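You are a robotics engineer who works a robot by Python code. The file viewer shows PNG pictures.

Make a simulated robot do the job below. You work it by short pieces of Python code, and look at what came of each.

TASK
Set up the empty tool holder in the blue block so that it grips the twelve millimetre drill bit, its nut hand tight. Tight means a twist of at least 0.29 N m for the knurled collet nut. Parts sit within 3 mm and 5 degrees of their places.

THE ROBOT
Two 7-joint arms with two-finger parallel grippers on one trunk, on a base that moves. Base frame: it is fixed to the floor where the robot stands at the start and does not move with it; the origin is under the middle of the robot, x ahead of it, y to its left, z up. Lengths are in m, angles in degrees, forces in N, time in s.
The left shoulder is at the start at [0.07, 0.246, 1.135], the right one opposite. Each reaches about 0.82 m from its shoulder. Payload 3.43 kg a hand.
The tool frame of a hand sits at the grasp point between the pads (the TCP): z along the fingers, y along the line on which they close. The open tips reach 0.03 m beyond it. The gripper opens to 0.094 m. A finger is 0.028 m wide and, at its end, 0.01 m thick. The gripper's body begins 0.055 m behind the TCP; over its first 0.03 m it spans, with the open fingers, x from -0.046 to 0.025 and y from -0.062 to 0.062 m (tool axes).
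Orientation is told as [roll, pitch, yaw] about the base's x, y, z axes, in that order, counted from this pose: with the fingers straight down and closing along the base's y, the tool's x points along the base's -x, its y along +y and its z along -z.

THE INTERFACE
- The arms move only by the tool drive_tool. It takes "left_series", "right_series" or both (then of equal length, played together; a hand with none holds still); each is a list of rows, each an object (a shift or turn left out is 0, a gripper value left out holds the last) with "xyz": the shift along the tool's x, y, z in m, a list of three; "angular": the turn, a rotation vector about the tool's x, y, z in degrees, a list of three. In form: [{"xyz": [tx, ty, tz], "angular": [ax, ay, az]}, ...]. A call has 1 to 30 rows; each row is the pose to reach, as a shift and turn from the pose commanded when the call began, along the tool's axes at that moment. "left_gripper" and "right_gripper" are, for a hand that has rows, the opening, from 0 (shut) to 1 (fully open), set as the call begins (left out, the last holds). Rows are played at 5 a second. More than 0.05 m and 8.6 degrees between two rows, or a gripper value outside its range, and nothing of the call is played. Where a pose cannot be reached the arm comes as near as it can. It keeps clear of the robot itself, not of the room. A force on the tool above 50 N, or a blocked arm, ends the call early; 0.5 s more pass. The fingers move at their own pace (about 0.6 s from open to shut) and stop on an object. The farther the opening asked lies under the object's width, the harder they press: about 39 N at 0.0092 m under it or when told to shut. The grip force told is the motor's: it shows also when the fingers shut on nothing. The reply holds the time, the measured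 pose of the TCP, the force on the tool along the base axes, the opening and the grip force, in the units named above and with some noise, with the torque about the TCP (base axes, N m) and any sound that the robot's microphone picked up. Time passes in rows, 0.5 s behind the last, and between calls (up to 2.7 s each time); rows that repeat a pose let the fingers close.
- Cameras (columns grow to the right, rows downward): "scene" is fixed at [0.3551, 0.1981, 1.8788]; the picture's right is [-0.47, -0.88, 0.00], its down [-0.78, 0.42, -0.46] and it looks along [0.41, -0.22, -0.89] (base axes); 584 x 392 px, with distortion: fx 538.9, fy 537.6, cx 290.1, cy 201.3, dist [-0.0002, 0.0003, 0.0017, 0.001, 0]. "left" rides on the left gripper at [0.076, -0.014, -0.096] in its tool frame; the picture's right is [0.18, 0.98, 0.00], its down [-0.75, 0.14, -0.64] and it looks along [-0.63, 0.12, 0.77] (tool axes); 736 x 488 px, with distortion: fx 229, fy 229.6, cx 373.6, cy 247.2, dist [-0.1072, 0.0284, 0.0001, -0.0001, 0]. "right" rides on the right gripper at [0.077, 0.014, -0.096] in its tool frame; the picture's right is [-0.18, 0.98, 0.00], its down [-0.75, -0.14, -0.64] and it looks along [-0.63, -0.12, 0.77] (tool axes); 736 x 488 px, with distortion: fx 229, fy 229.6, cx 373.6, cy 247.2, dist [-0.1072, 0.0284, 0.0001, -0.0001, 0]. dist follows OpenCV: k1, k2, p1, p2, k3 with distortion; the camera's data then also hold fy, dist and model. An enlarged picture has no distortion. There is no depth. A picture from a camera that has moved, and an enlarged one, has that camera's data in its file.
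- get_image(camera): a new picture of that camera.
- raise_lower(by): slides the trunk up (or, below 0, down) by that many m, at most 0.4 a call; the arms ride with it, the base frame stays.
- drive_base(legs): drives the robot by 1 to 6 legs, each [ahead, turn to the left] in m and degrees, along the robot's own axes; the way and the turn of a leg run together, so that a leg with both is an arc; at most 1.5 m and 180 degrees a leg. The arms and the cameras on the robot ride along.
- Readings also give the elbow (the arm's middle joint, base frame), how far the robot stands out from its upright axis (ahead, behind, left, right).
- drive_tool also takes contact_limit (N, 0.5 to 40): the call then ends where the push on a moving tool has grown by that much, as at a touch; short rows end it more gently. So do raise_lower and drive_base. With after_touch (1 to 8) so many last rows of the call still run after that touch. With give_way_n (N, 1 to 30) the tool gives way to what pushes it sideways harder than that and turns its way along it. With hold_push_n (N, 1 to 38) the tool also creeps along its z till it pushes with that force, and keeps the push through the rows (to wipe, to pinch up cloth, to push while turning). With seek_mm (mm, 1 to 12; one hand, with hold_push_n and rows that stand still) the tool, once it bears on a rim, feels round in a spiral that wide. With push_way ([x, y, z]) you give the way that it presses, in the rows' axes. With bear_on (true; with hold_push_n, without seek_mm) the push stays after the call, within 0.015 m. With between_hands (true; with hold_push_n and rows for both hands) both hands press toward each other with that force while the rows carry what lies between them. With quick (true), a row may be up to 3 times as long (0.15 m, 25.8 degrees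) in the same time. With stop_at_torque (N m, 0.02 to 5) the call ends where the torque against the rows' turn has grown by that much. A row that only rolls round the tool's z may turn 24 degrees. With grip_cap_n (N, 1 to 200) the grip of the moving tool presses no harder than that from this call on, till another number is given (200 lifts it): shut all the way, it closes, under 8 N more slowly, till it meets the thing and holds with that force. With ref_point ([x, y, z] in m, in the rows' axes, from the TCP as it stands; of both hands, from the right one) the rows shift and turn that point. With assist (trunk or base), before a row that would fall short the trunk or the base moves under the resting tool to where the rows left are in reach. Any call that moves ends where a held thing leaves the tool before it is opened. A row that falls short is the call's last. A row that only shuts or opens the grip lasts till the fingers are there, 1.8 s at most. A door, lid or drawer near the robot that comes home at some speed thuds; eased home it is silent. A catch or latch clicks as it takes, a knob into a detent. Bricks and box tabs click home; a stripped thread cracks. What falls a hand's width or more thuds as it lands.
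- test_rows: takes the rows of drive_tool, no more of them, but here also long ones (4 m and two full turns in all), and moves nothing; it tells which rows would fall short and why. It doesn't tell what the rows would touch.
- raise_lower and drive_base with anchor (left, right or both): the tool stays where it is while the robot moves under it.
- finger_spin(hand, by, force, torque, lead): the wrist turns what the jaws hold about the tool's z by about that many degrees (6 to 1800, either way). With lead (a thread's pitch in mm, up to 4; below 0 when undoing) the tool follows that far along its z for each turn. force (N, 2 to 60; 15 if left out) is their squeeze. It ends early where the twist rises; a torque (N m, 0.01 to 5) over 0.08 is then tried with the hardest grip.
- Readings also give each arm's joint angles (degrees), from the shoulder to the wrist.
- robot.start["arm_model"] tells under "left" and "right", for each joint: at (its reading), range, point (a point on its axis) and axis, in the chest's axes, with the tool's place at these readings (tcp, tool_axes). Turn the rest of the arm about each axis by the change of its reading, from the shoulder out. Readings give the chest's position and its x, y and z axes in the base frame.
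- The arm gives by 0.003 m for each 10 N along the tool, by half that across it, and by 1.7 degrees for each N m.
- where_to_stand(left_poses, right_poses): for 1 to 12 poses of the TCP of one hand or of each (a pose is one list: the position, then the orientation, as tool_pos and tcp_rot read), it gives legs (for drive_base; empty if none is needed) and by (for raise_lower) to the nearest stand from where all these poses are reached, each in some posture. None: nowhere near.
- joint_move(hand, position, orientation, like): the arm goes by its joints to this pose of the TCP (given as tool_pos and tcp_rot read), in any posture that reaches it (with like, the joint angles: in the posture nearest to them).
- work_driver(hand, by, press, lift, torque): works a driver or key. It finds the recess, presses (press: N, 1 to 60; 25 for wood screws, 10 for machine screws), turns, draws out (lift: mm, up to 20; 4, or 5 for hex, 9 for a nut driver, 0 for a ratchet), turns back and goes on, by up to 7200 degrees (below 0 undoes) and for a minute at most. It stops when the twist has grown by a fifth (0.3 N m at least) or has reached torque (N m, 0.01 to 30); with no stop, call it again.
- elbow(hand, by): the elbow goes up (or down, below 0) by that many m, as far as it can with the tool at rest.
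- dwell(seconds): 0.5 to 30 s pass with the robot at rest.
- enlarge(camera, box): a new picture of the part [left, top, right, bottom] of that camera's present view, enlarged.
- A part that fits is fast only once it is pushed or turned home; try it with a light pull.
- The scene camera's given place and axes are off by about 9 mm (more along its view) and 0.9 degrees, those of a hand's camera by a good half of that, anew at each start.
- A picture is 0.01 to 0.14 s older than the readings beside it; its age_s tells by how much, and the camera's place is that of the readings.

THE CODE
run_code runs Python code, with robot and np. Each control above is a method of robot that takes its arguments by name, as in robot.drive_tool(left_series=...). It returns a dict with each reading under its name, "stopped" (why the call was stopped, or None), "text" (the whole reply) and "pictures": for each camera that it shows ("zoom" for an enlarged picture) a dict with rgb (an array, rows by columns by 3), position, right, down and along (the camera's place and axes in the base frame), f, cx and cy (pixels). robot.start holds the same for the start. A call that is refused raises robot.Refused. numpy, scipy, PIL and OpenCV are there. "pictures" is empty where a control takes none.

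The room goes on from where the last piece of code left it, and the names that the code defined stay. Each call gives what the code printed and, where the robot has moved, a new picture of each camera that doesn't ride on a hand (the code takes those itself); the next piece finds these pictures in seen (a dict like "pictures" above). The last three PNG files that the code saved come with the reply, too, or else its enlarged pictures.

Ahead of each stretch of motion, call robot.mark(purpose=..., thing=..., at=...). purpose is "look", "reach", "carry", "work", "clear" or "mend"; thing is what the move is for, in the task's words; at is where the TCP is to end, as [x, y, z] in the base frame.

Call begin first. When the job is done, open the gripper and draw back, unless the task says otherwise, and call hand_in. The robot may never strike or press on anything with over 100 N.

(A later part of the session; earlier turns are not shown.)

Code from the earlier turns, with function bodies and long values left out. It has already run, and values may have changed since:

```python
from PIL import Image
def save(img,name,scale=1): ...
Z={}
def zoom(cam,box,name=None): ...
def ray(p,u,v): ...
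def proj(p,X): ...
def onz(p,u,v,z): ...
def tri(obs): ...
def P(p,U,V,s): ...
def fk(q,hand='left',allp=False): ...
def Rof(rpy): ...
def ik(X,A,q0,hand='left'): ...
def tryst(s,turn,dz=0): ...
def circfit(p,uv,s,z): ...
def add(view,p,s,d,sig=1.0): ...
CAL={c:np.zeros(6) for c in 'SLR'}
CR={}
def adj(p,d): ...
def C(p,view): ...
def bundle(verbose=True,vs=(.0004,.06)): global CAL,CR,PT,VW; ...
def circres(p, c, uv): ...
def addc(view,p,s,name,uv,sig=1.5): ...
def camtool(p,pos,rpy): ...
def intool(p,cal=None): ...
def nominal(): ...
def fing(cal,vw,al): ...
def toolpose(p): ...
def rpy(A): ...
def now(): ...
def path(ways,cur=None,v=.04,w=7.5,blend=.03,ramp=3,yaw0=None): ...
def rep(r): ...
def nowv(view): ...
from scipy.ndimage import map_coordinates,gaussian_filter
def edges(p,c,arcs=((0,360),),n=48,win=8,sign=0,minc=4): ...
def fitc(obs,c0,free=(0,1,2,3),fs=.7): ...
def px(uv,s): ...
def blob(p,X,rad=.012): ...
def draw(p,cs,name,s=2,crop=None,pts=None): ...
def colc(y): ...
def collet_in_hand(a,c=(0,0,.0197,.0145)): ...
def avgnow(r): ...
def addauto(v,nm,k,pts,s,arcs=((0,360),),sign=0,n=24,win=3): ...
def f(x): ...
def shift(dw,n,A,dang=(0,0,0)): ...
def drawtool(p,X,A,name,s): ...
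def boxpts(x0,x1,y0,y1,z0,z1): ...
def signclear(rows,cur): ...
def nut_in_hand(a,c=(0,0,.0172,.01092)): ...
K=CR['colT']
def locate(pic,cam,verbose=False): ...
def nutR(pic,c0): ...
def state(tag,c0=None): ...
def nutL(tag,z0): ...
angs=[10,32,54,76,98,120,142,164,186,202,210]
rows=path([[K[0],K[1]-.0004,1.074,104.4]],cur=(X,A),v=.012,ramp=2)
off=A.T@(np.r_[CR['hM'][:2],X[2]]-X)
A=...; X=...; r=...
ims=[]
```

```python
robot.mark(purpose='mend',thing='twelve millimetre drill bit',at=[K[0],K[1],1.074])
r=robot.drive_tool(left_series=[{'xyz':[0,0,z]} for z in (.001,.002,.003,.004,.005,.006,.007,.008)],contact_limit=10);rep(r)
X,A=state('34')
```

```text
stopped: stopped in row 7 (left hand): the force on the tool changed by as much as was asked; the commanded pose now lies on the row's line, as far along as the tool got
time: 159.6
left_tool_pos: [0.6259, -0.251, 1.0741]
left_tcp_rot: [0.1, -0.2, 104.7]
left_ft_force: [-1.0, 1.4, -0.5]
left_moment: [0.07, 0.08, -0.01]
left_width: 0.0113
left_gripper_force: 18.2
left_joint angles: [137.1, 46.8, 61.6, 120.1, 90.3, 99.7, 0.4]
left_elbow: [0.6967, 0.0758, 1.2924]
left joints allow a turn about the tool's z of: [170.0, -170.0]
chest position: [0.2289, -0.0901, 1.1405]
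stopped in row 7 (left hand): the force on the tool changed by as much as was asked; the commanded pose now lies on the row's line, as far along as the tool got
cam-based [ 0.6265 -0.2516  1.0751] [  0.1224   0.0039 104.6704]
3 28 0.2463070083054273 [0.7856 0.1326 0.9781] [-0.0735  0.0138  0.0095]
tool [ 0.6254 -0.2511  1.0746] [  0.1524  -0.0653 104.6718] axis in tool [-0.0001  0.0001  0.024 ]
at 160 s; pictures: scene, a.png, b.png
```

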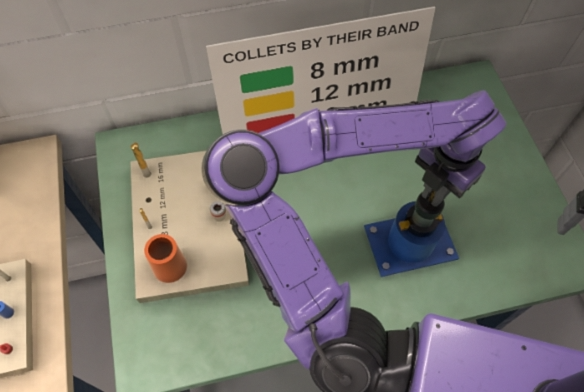

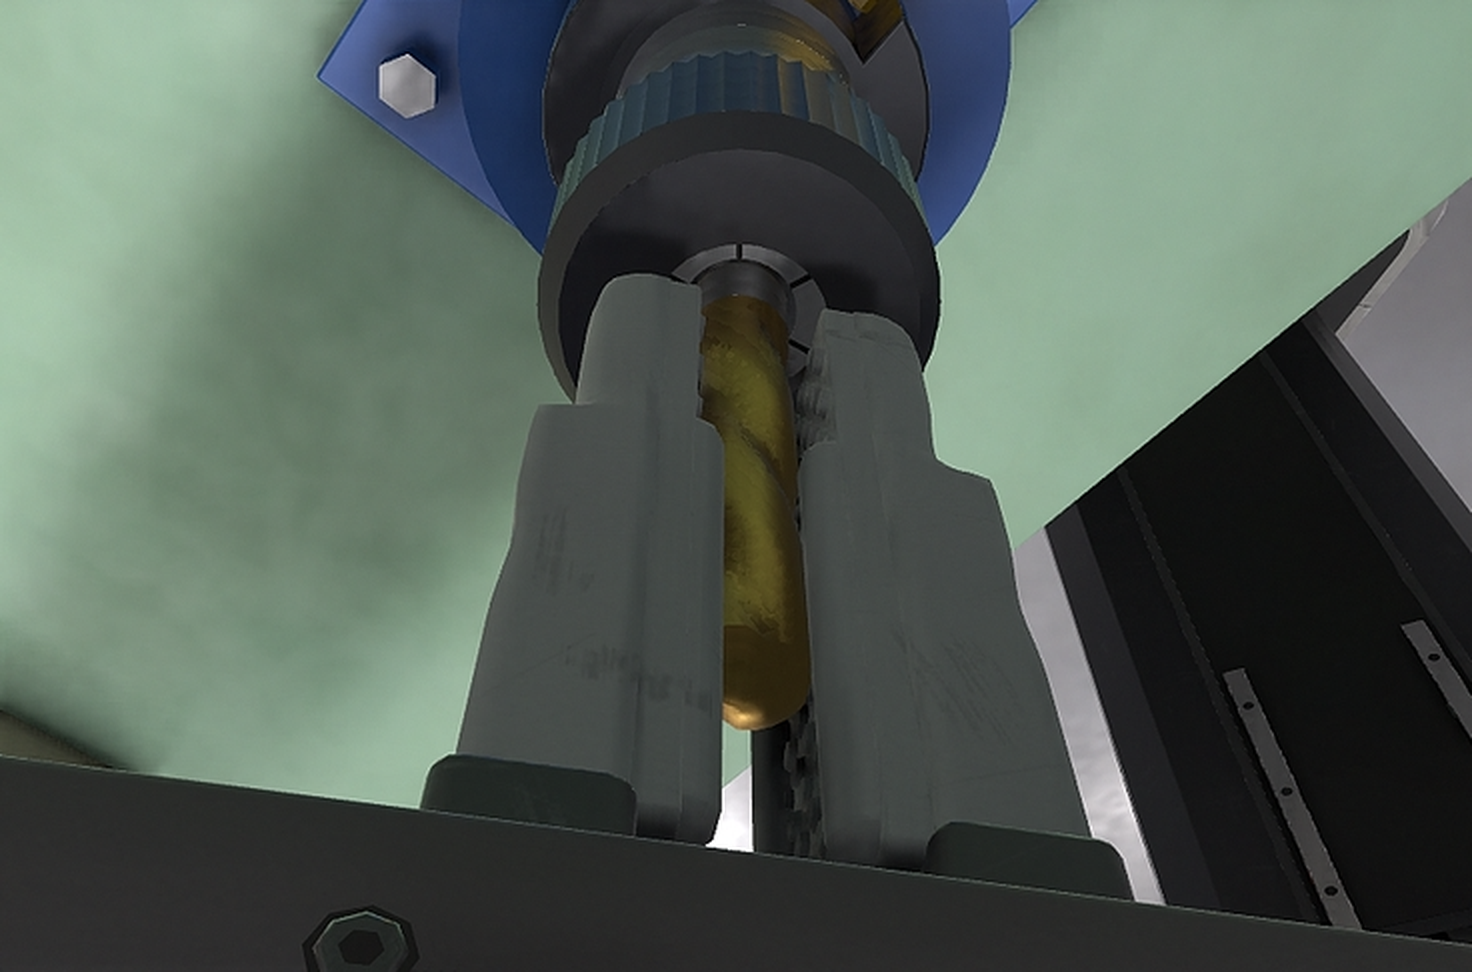

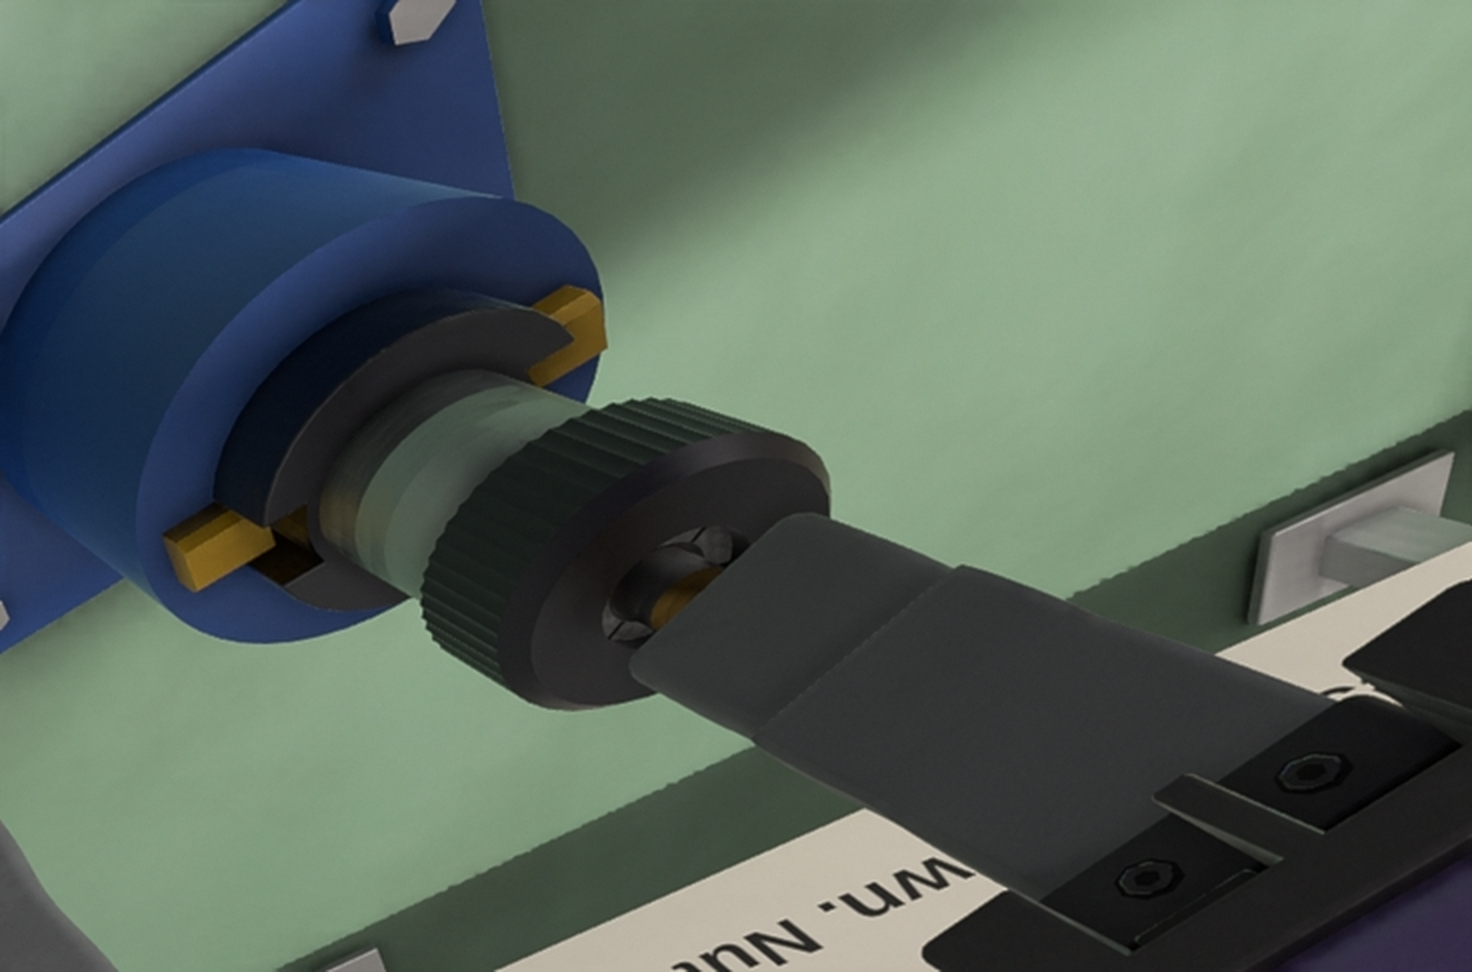

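```python
robot.mark(purpose='mend',thing='knurled collet nut',at=[K[0],K[1],1.0435])
r=robot.drive_tool(left_series=[{}],left_gripper=.68);print(r['left_width'])
rows=path([[K[0],K[1],1.0435,125]],cur=(X,A),v=.01,ramp=2)
r=robot.drive_tool(left_series=rows);print(r['stopped'],r['left_tool_pos'],r['left_ft_force'])
X,A=state('35');off=A.T@(np.r_[CR['hM'][:2],X[2]-.024]-X);print(off)
if r['stopped'] is None and abs(off[1])<.0025 and X[2]<1.046:
    r=robot.drive_tool(left_series=[{'xyz':[float(off[0])*.6,float(off[1])*.7,0]}],left_gripper=0.0,grip_cap_n=200);print(r['stopped'],r['left_width'],r['left_gripper_force'],r['left_ft_force'],r['left_moment'],r['left_tcp_rot'])
    zoom('left',[285,140,465,305],'Ln35b')
    r=robot.drive_tool(left_series=[{'angular':[0,0,float(a)]} for a in np.arange(1,31)*1.0],stop_at_torque=.55);rep(r)
    X,A=state('36')
    save(np.vstack([Z['Ln35b']['rgb'][0:200,220:520],Z['Ln36']['rgb'][0:200,220:520]]),'b.png',3)
```

```text
0.0638
None [0.6259, -0.252, 1.0418] [0.3, -0.1, -0.2]
3 31 0.27096031702616596 [-0.6543  0.445   0.4497] [-0.049  -0.0894 -0.004 ]
tool [ 0.6261 -0.2521  1.043 ] [ -0.024    0.0125 124.8935] axis in tool [-0.0014  0.0001  0.024 ]
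[-0.0014  0.0001  0.024 ]
None 0.0489 39.0 [2.1, -1.3, 0.3] [-0.24, 0.22, 0.0] [0.0, 0.2, 125.0]
stopped: stopped in row 5 (left hand): the torque grew by the amount asked; the commanded pose is now the measured one
time: 164.6
left_tool_pos: [0.6261, -0.2524, 1.0414]
left_tcp_rot: [0.0, 0.1, 123.0]
left_ft_force: [1.1, -1.4, 0.7]
left_moment: [-0.04, -0.04, -0.16]
left_width: 0.0489
left_gripper_force: 38.5
left_joint angles: [133.9, 47.2, 60.2, 122.4, 88.0, 95.0, 22.3]
left_elbow: [0.7017, 0.0717, 1.2809]
left joints allow a turn about the tool's z of: [190.0, -150.0]
chest position: [0.2289, -0.0902, 1.1407]
stopped in row 5 (left hand): the torque grew by the amount asked; the commanded pose is now the measured one
cam-based [ 0.6248 -0.2516  1.0429] [  0.0902   0.2218 123.0408]
3 30 0.2796739084356672 [-0.3894 -0.6669 -0.2632] [-0.027  -0.0504  0.0159]
tool [ 0.6256 -0.2518  1.0427] [  0.0671   0.1901 122.9962] axis in tool [-0.0009 -0.0001  0.024 ]
at 165 s; pictures: scene, a.png, b.png
```

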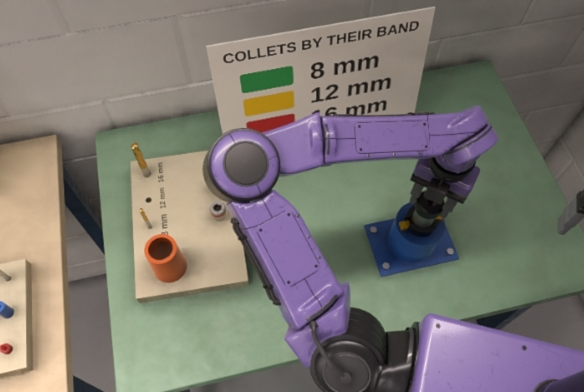

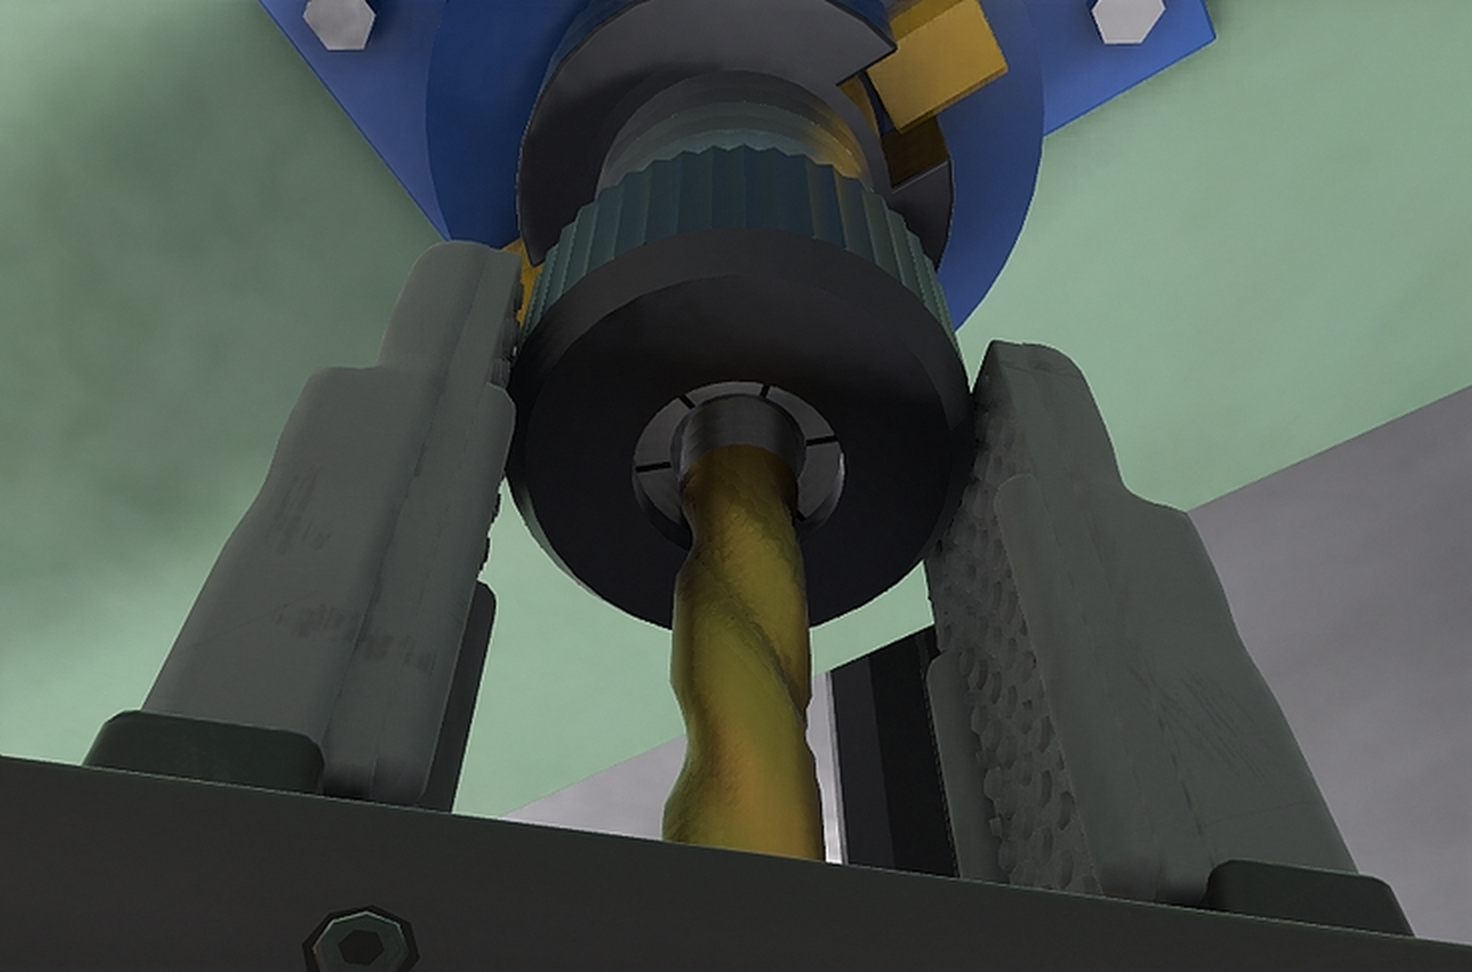

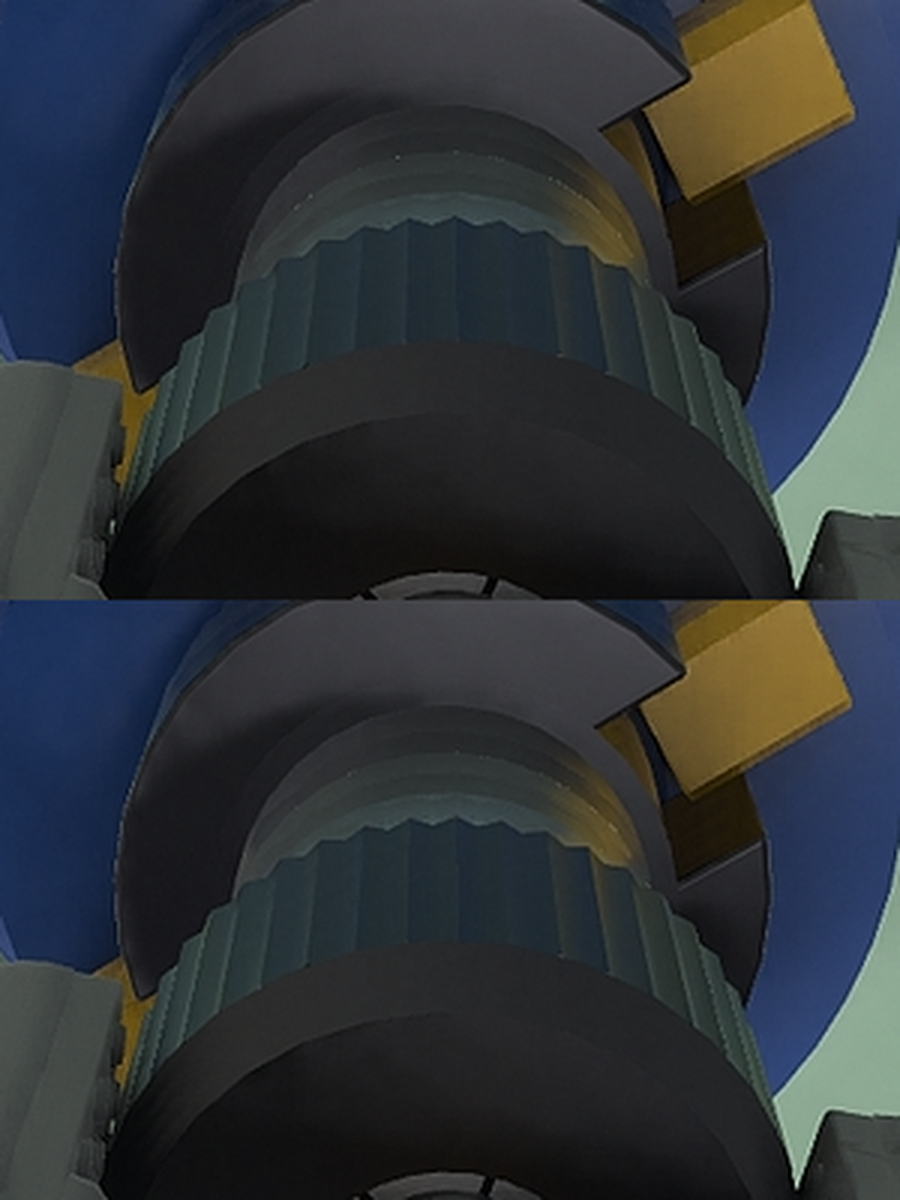

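```python
robot.mark(purpose='work',thing='knurled collet nut',at=[K[0],K[1],1.043])
r=robot.drive_tool(left_series=[{'angular':[0,0,a]} for a in (.5,1.0,1.5,1.5,1.5)]);rep(r)
X,A=state('37')
save(np.vstack([Z['Ln36']['rgb'][0:200,220:520],Z['Ln37']['rgb'][0:200,220:520]]),'b.png',3)
```

```text
stopped: None
time: 165.7
left_tool_pos: [0.6262, -0.2523, 1.0414]
left_tcp_rot: [0.0, 0.2, 122.4]
left_ft_force: [-0.6, -0.2, 0.2]
left_mean force: [0.59, -0.98, 0.53]
left_moment: [0.04, -0.04, 0.44]
left_width: 0.0489
left_gripper_force: 38.5
left_joint angles: [134.0, 47.3, 60.2, 122.4, 88.0, 95.0, 21.8]
left_elbow: [0.7017, 0.0717, 1.2809]
left joints allow a turn about the tool's z of: [190.0, -150.0]
chest position: [0.229, -0.0905, 1.1407]
cam-based [ 0.625 -0.252  1.044] [ -0.0064   0.1429 122.4777]
3 31 0.21119771671774806 [-0.6508 -1.0095  0.6892] [0.0067 0.009  0.0134]
tool [ 0.6256 -0.2518  1.0428] [  0.0076   0.1524 122.4731] axis in tool [-0.001  -0.0001  0.024 ]
at 166 s; pictures: scene, a.png, b.png
```

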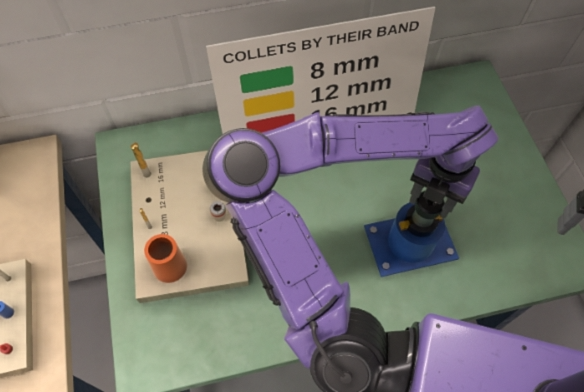

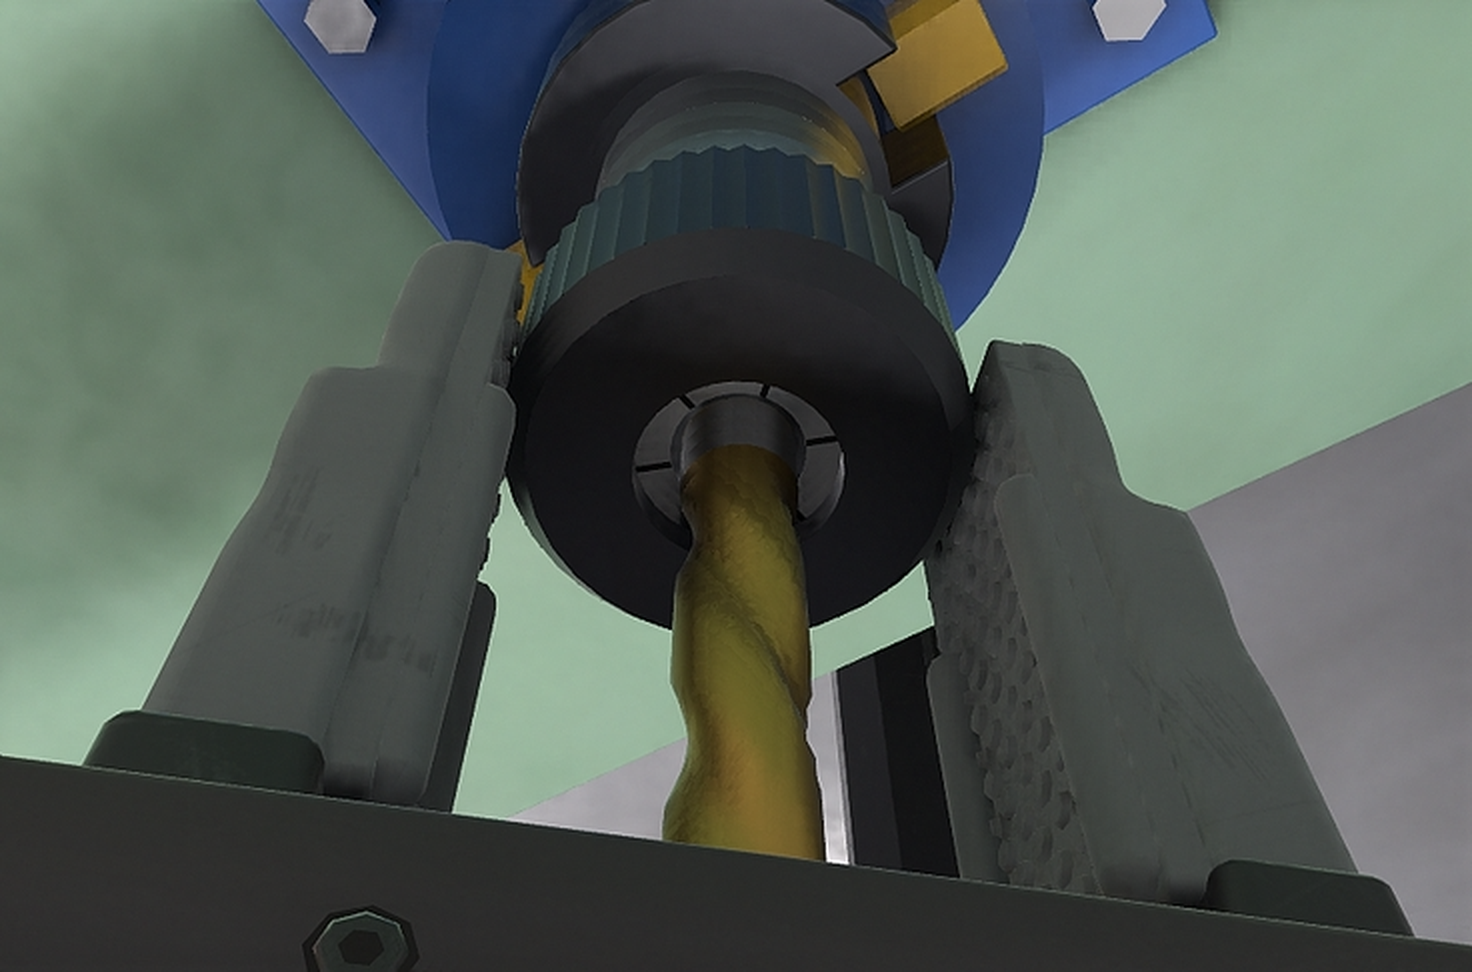

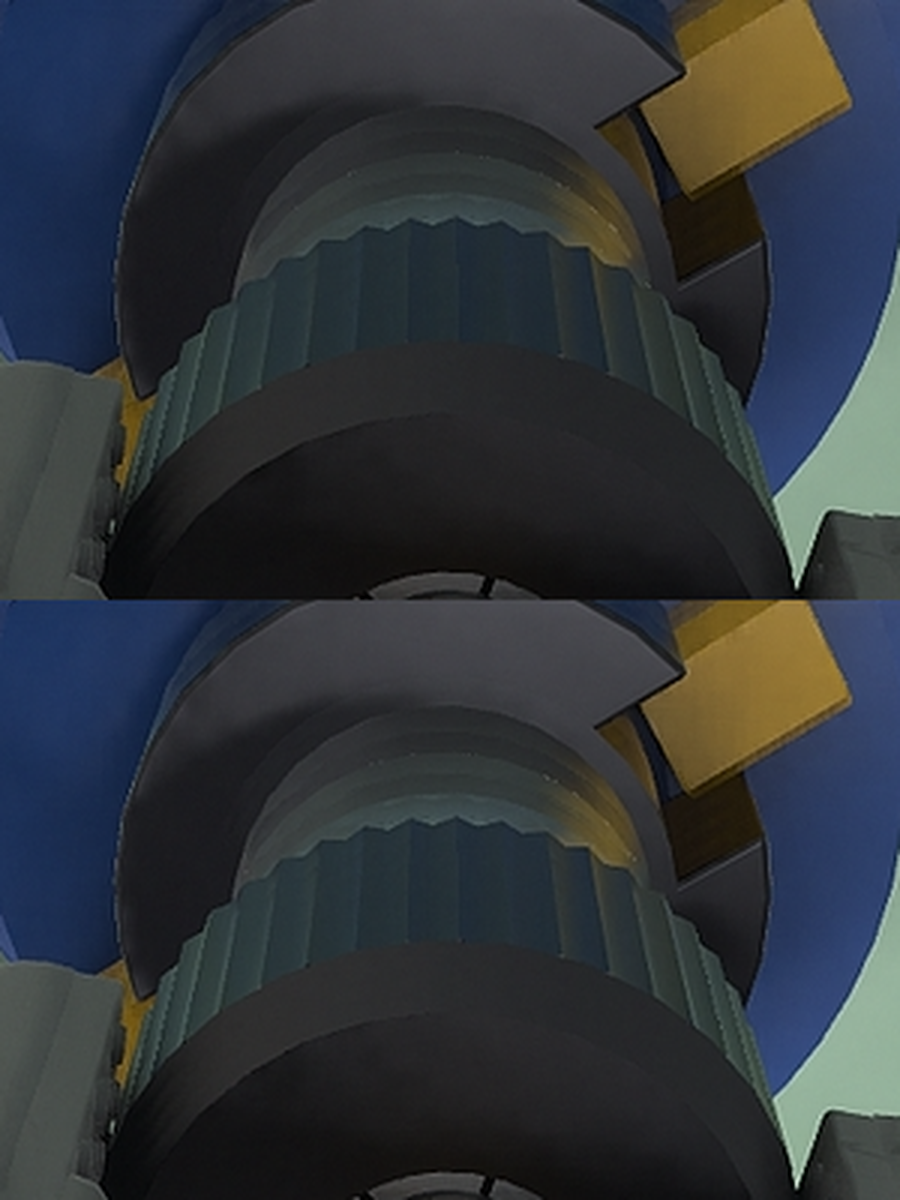

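```python
for tag,z0 in (('29',1.0257),('30',1.0257),('31',1.025),('35',1.025),('37',1.025)):
    d=locate(Z['L'+tag],'L');p=adj(Z['Ln'+tag],CAL['L']+d);v=p['position']-CR['hM'][:3];az=np.degrees(np.arctan2(v[1],v[0]))
    c=np.r_[CR['hM'][:2],z0,CR['nutH'][3]]
    for win in (4,2): c,e1,n=fitc([(p,edges(p,c,((az-70,az+70),),n=90,win=win,minc=1,sign=-1))],c,(0,1))
    k=np.r_[c[:2],1.0213,.00722]
    for win in (3,2): k,e2,n=fitc([(p,edges(p,k,((az-70,az+70),),n=90,win=win,minc=1,sign=1))],k,(2,))
    w=c.copy();w[2]-=.004
    for win in (3,2): w,e3,n=fitc([(p,edges(p,w,((az+110,az+140),(az-140,az-110)),n=120,win=win,minc=.5,sign=-1))],w,(2,))
    th=np.radians(np.arange(az-110,az+110,.5));uv=proj(p,k[:3]+.0082*np.c_[np.cos(th),np.sin(th),0*th]);g=map_coordinates(p['rgb'].astype(float).sum(2),[uv[:,1],uv[:,0]],order=1)
    g=np.clip(gaussian_filter(g,20)-g,0,None);ph=np.degrees(np.angle((g*np.exp(6j*th)).sum()))/6
    print(tag,'nut top over collet',round((c[2]-k[2])*1000,2),'wall',round((c[2]-w[2])*1000,2),'slit angle',round(ph,1),e1,e2,e3)
a=zoom('left',[340,185,410,240]);save(np.clip(a['rgb']*1.8,0,255),'a.png',2)
```

```text
29 nut top over collet 3.7 wall 3.84 slit angle -4.6 0.02 0.52 0.02
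30 nut top over collet 4.4 wall 3.92 slit angle -6.9 0.02 0.53 0.11
31 nut top over collet 4.19 wall 3.74 slit angle -4.8 0.08 0.21 0.13
35 nut top over collet 4.19 wall 3.73 slit angle -5.2 0.03 0.23 0.01
37 nut top over collet 4.17 wall 3.69 slit angle -6.4 0.2 0.03 0.24
at 166 s; pictures: a.png
```

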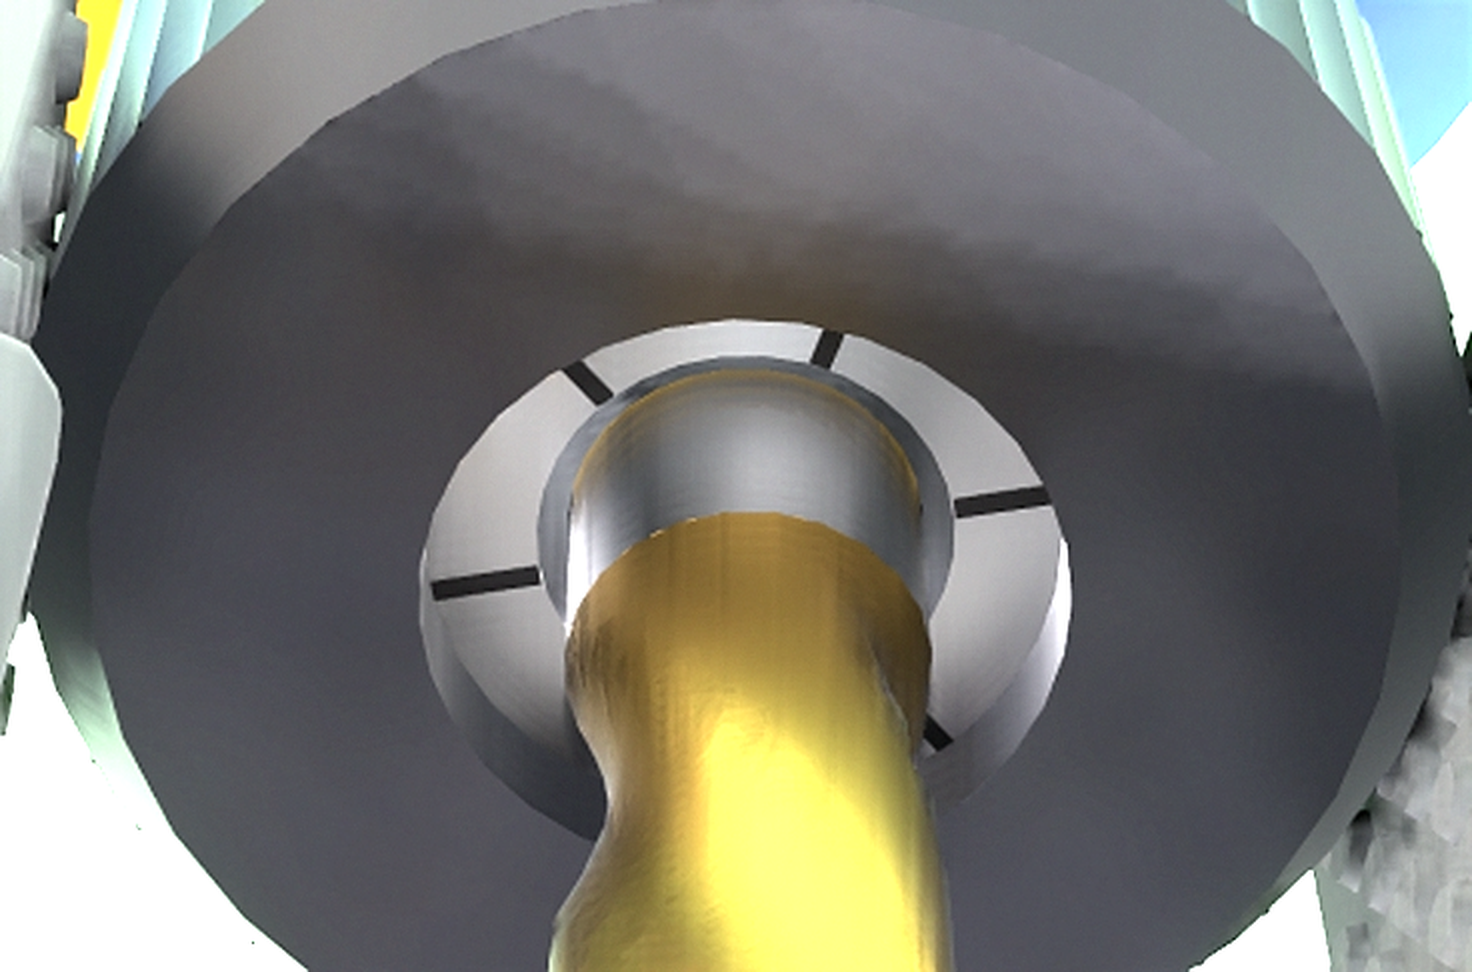

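```python
robot.mark(purpose='clear',thing='knurled collet nut',at=[K[0],K[1],1.074])
r=robot.drive_tool(left_series=[{}],left_gripper=.63);print(r['left_width'])
X,A=state('38')
robot.mark(purpose='work',thing='twelve millimetre drill bit (light pull check)',at=[K[0],K[1],1.074])
r=robot.drive_tool(left_series=path([[K[0],K[1]-.0003,1.074,rpy(A)[2]]],cur=(X,A),v=.012,ramp=2));print(r['stopped'],r['left_tool_pos'])
X,A=state('39');off=A.T@(np.r_[CR['hM'][:2],X[2]]-X);print(off)
if r['stopped'] is None and abs(off[1])<.002:
    r=robot.drive_tool(left_series=[{'xyz':[0,float(off[1])*.7,0]}],left_gripper=0.0,grip_cap_n=20);print(r['stopped'],r['left_width'],r['left_ft_force'],r['left_moment'])
    r=robot.drive_tool(left_series=[{'xyz':[0,0,-z]} for z in (.0008,.0016,.0022,.0022,.0022)]);rep(r)
    X,A=state('40')
    save(np.hstack([Z['Ln39']['rgb'][90:400,300:440],Z['Ln40']['rgb'][90:400,300:440]]),'a.png',4)
```

```text
0.0587
3 29 0.3211354086440564 [ 0.2815  0.657  -0.4871] [-0.0184  0.0122 -0.0441]
tool [ 0.6254 -0.2515  1.0424] [  0.0781   0.1993 121.7966] axis in tool [-0.0006 -0.0001  0.024 ]
None [0.6272, -0.2504, 1.0737]
3 29 0.3022519037788621 [ 0.864  -0.0605  0.6216] [-0.063   0.0184 -0.0144]
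tool [ 0.6264 -0.2506  1.0739] [  0.0746   0.2434 121.6548] axis in tool [-0.0003  0.0011  0.024 ]
[-0.0002  0.0012  0.    ]
None 0.0115 [-0.5, 0.5, 1.7] [-0.01, 0.03, 0.02]
stopped: None
time: 171.3
left_tool_pos: [0.6265, -0.2523, 1.0757]
left_tcp_rot: [0.1, 0.0, 121.8]
left_ft_force: [-0.4, 0.3, -0.7]
left_mean force: [-0.89, 0.53, -1.18]
left_moment: [-0.01, 0.03, 0.04]
left_width: 0.0115
left_gripper_force: 17.5
left_joint angles: [137.4, 47.0, 61.7, 120.2, 90.3, 99.7, 17.4]
left_elbow: [0.6943, 0.0778, 1.2899]
left joints allow a turn about the tool's z of: [190.0, -150.0]
chest position: [0.2291, -0.0904, 1.1407]
cam-based [ 0.6262 -0.2511  1.0757] [  0.2126   0.1113 121.7998]
3 30 0.24919339958093634 [ 0.1951  0.2316 -0.2308] [-0.0115 -0.008   0.0291]
tool [ 0.626  -0.2511  1.076 ] [  0.227    0.1024 121.7723] axis in tool [-0.0005  0.0005  0.024 ]
at 171 s; pictures: scene, b.png, a.png
```

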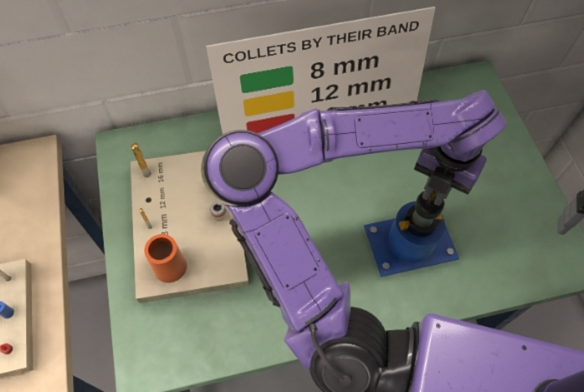

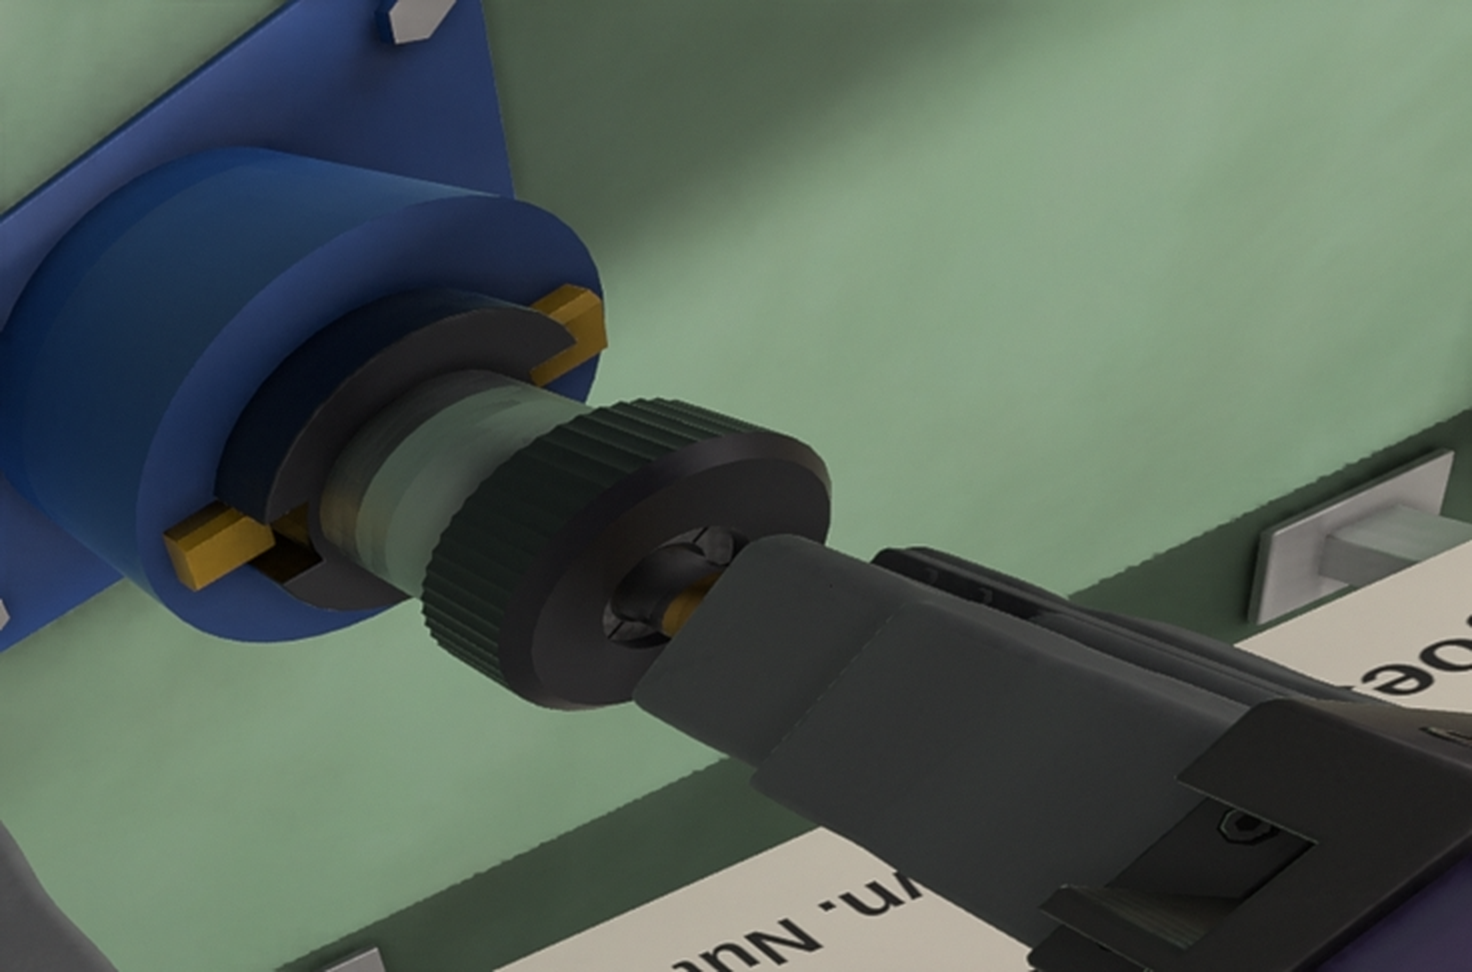

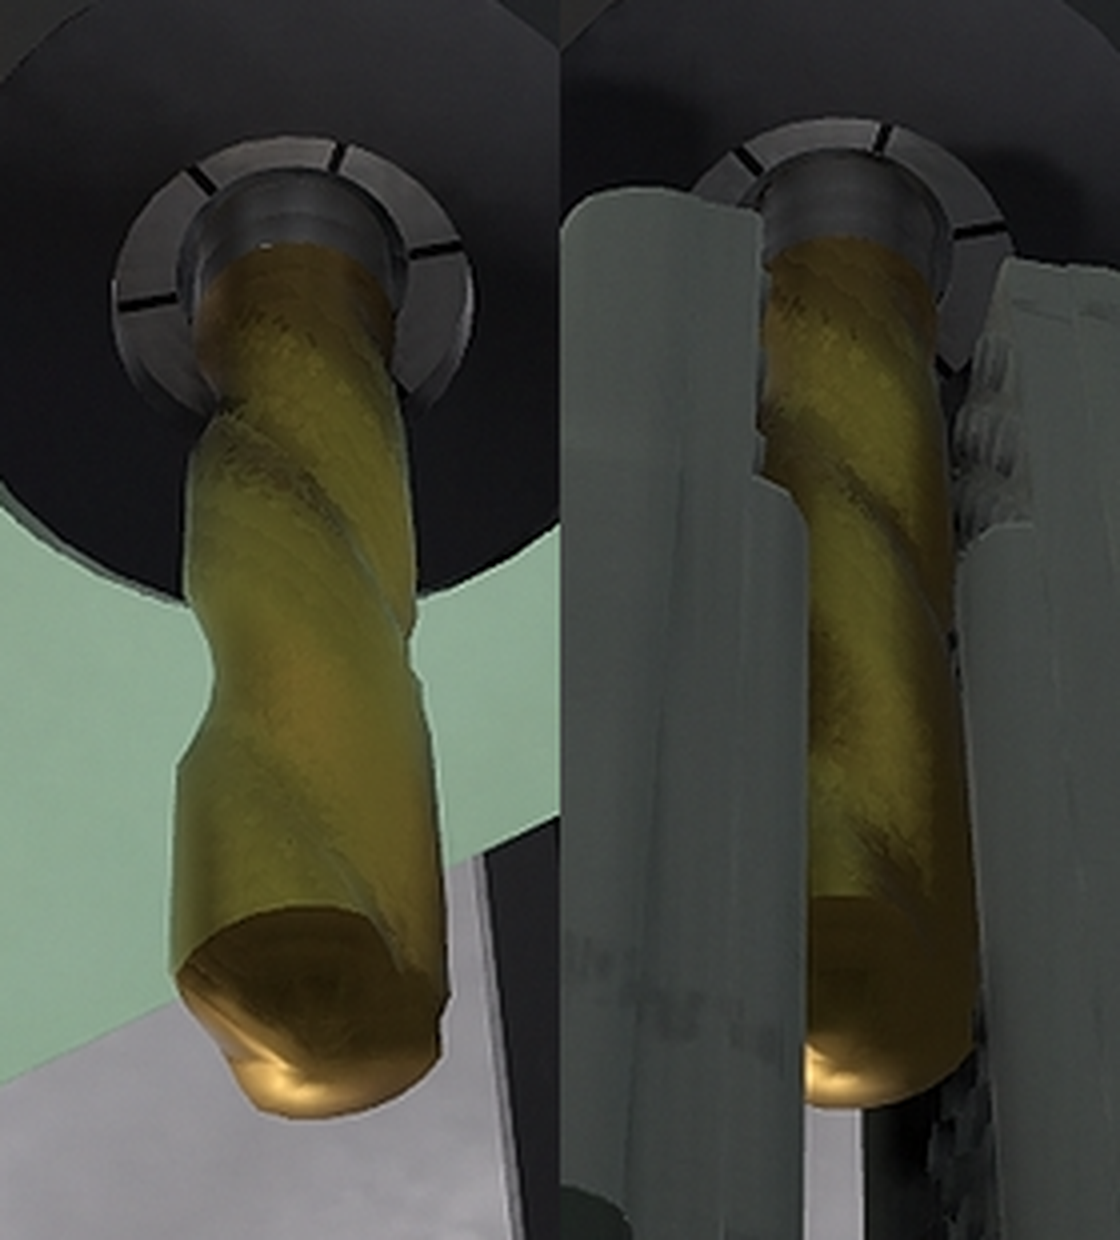

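```python
robot.mark(purpose='work',thing='twelve millimetre drill bit (press right down)',at=[K[0],K[1],1.074])
r=robot.drive_tool(left_series=[{}]*7,left_gripper=0.0,grip_cap_n=200,hold_push_n=25);rep(r)
X,A=state('41')
save(np.hstack([Z['Ln39']['rgb'][90:400,300:440],Z['Ln41']['rgb'][90:400,300:440]]),'a.png',4)
# depth of the holder's floor, from the picture of the empty holder
hc=C(Z['holderL2'],'L2');H0=CR['hIn']
print('ledge',H0[2]-fitc([(hc,px([(631,595),(650,648),(712,679),(775,650),(795,595)],2))],[H0[0],H0[1],1.006,.0086],(2,3))[0][2])
print('floor',H0[2]-fitc([(hc,px([(636,590),(665,626),(712,641),(760,626),(790,585)],2))],[H0[0],H0[1],.996,.0086],(2,))[0][2])
```

```text
stopped: None
time: 173.0
left_tool_pos: [0.6251, -0.2514, 1.074]
left_tcp_rot: [-0.1, 0.6, 121.8]
left_ft_force: [3.1, 2.1, 25.8]
left_mean force: [2.23, 1.62, 19.17]
left_moment: [0.22, -0.05, -0.02]
left_width: 0.0109
left_gripper_force: 39.0
left_joint angles: [137.1, 46.9, 61.6, 120.5, 89.9, 99.0, 18.0]
left_elbow: [0.6991, 0.0787, 1.2891]
left joints allow a turn about the tool's z of: [190.0, -150.0]
chest position: [0.2285, -0.0884, 1.1404]
cam-based [ 0.626  -0.2495  1.0739] [ -0.0446   0.6361 121.7512]
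3 28 0.18869372800295342 [ 1.6214 -0.3695 -0.033 ] [-0.0349  0.031   0.0052]
tool [ 0.6249 -0.2509  1.0738] [ -0.0114   0.6068 121.767 ] axis in tool [ 0.0001 -0.0002  0.024 ]
ledge 0.029978274091384094
floor 0.0394290205091522
at 173 s; pictures: scene, b.png, a.png
```

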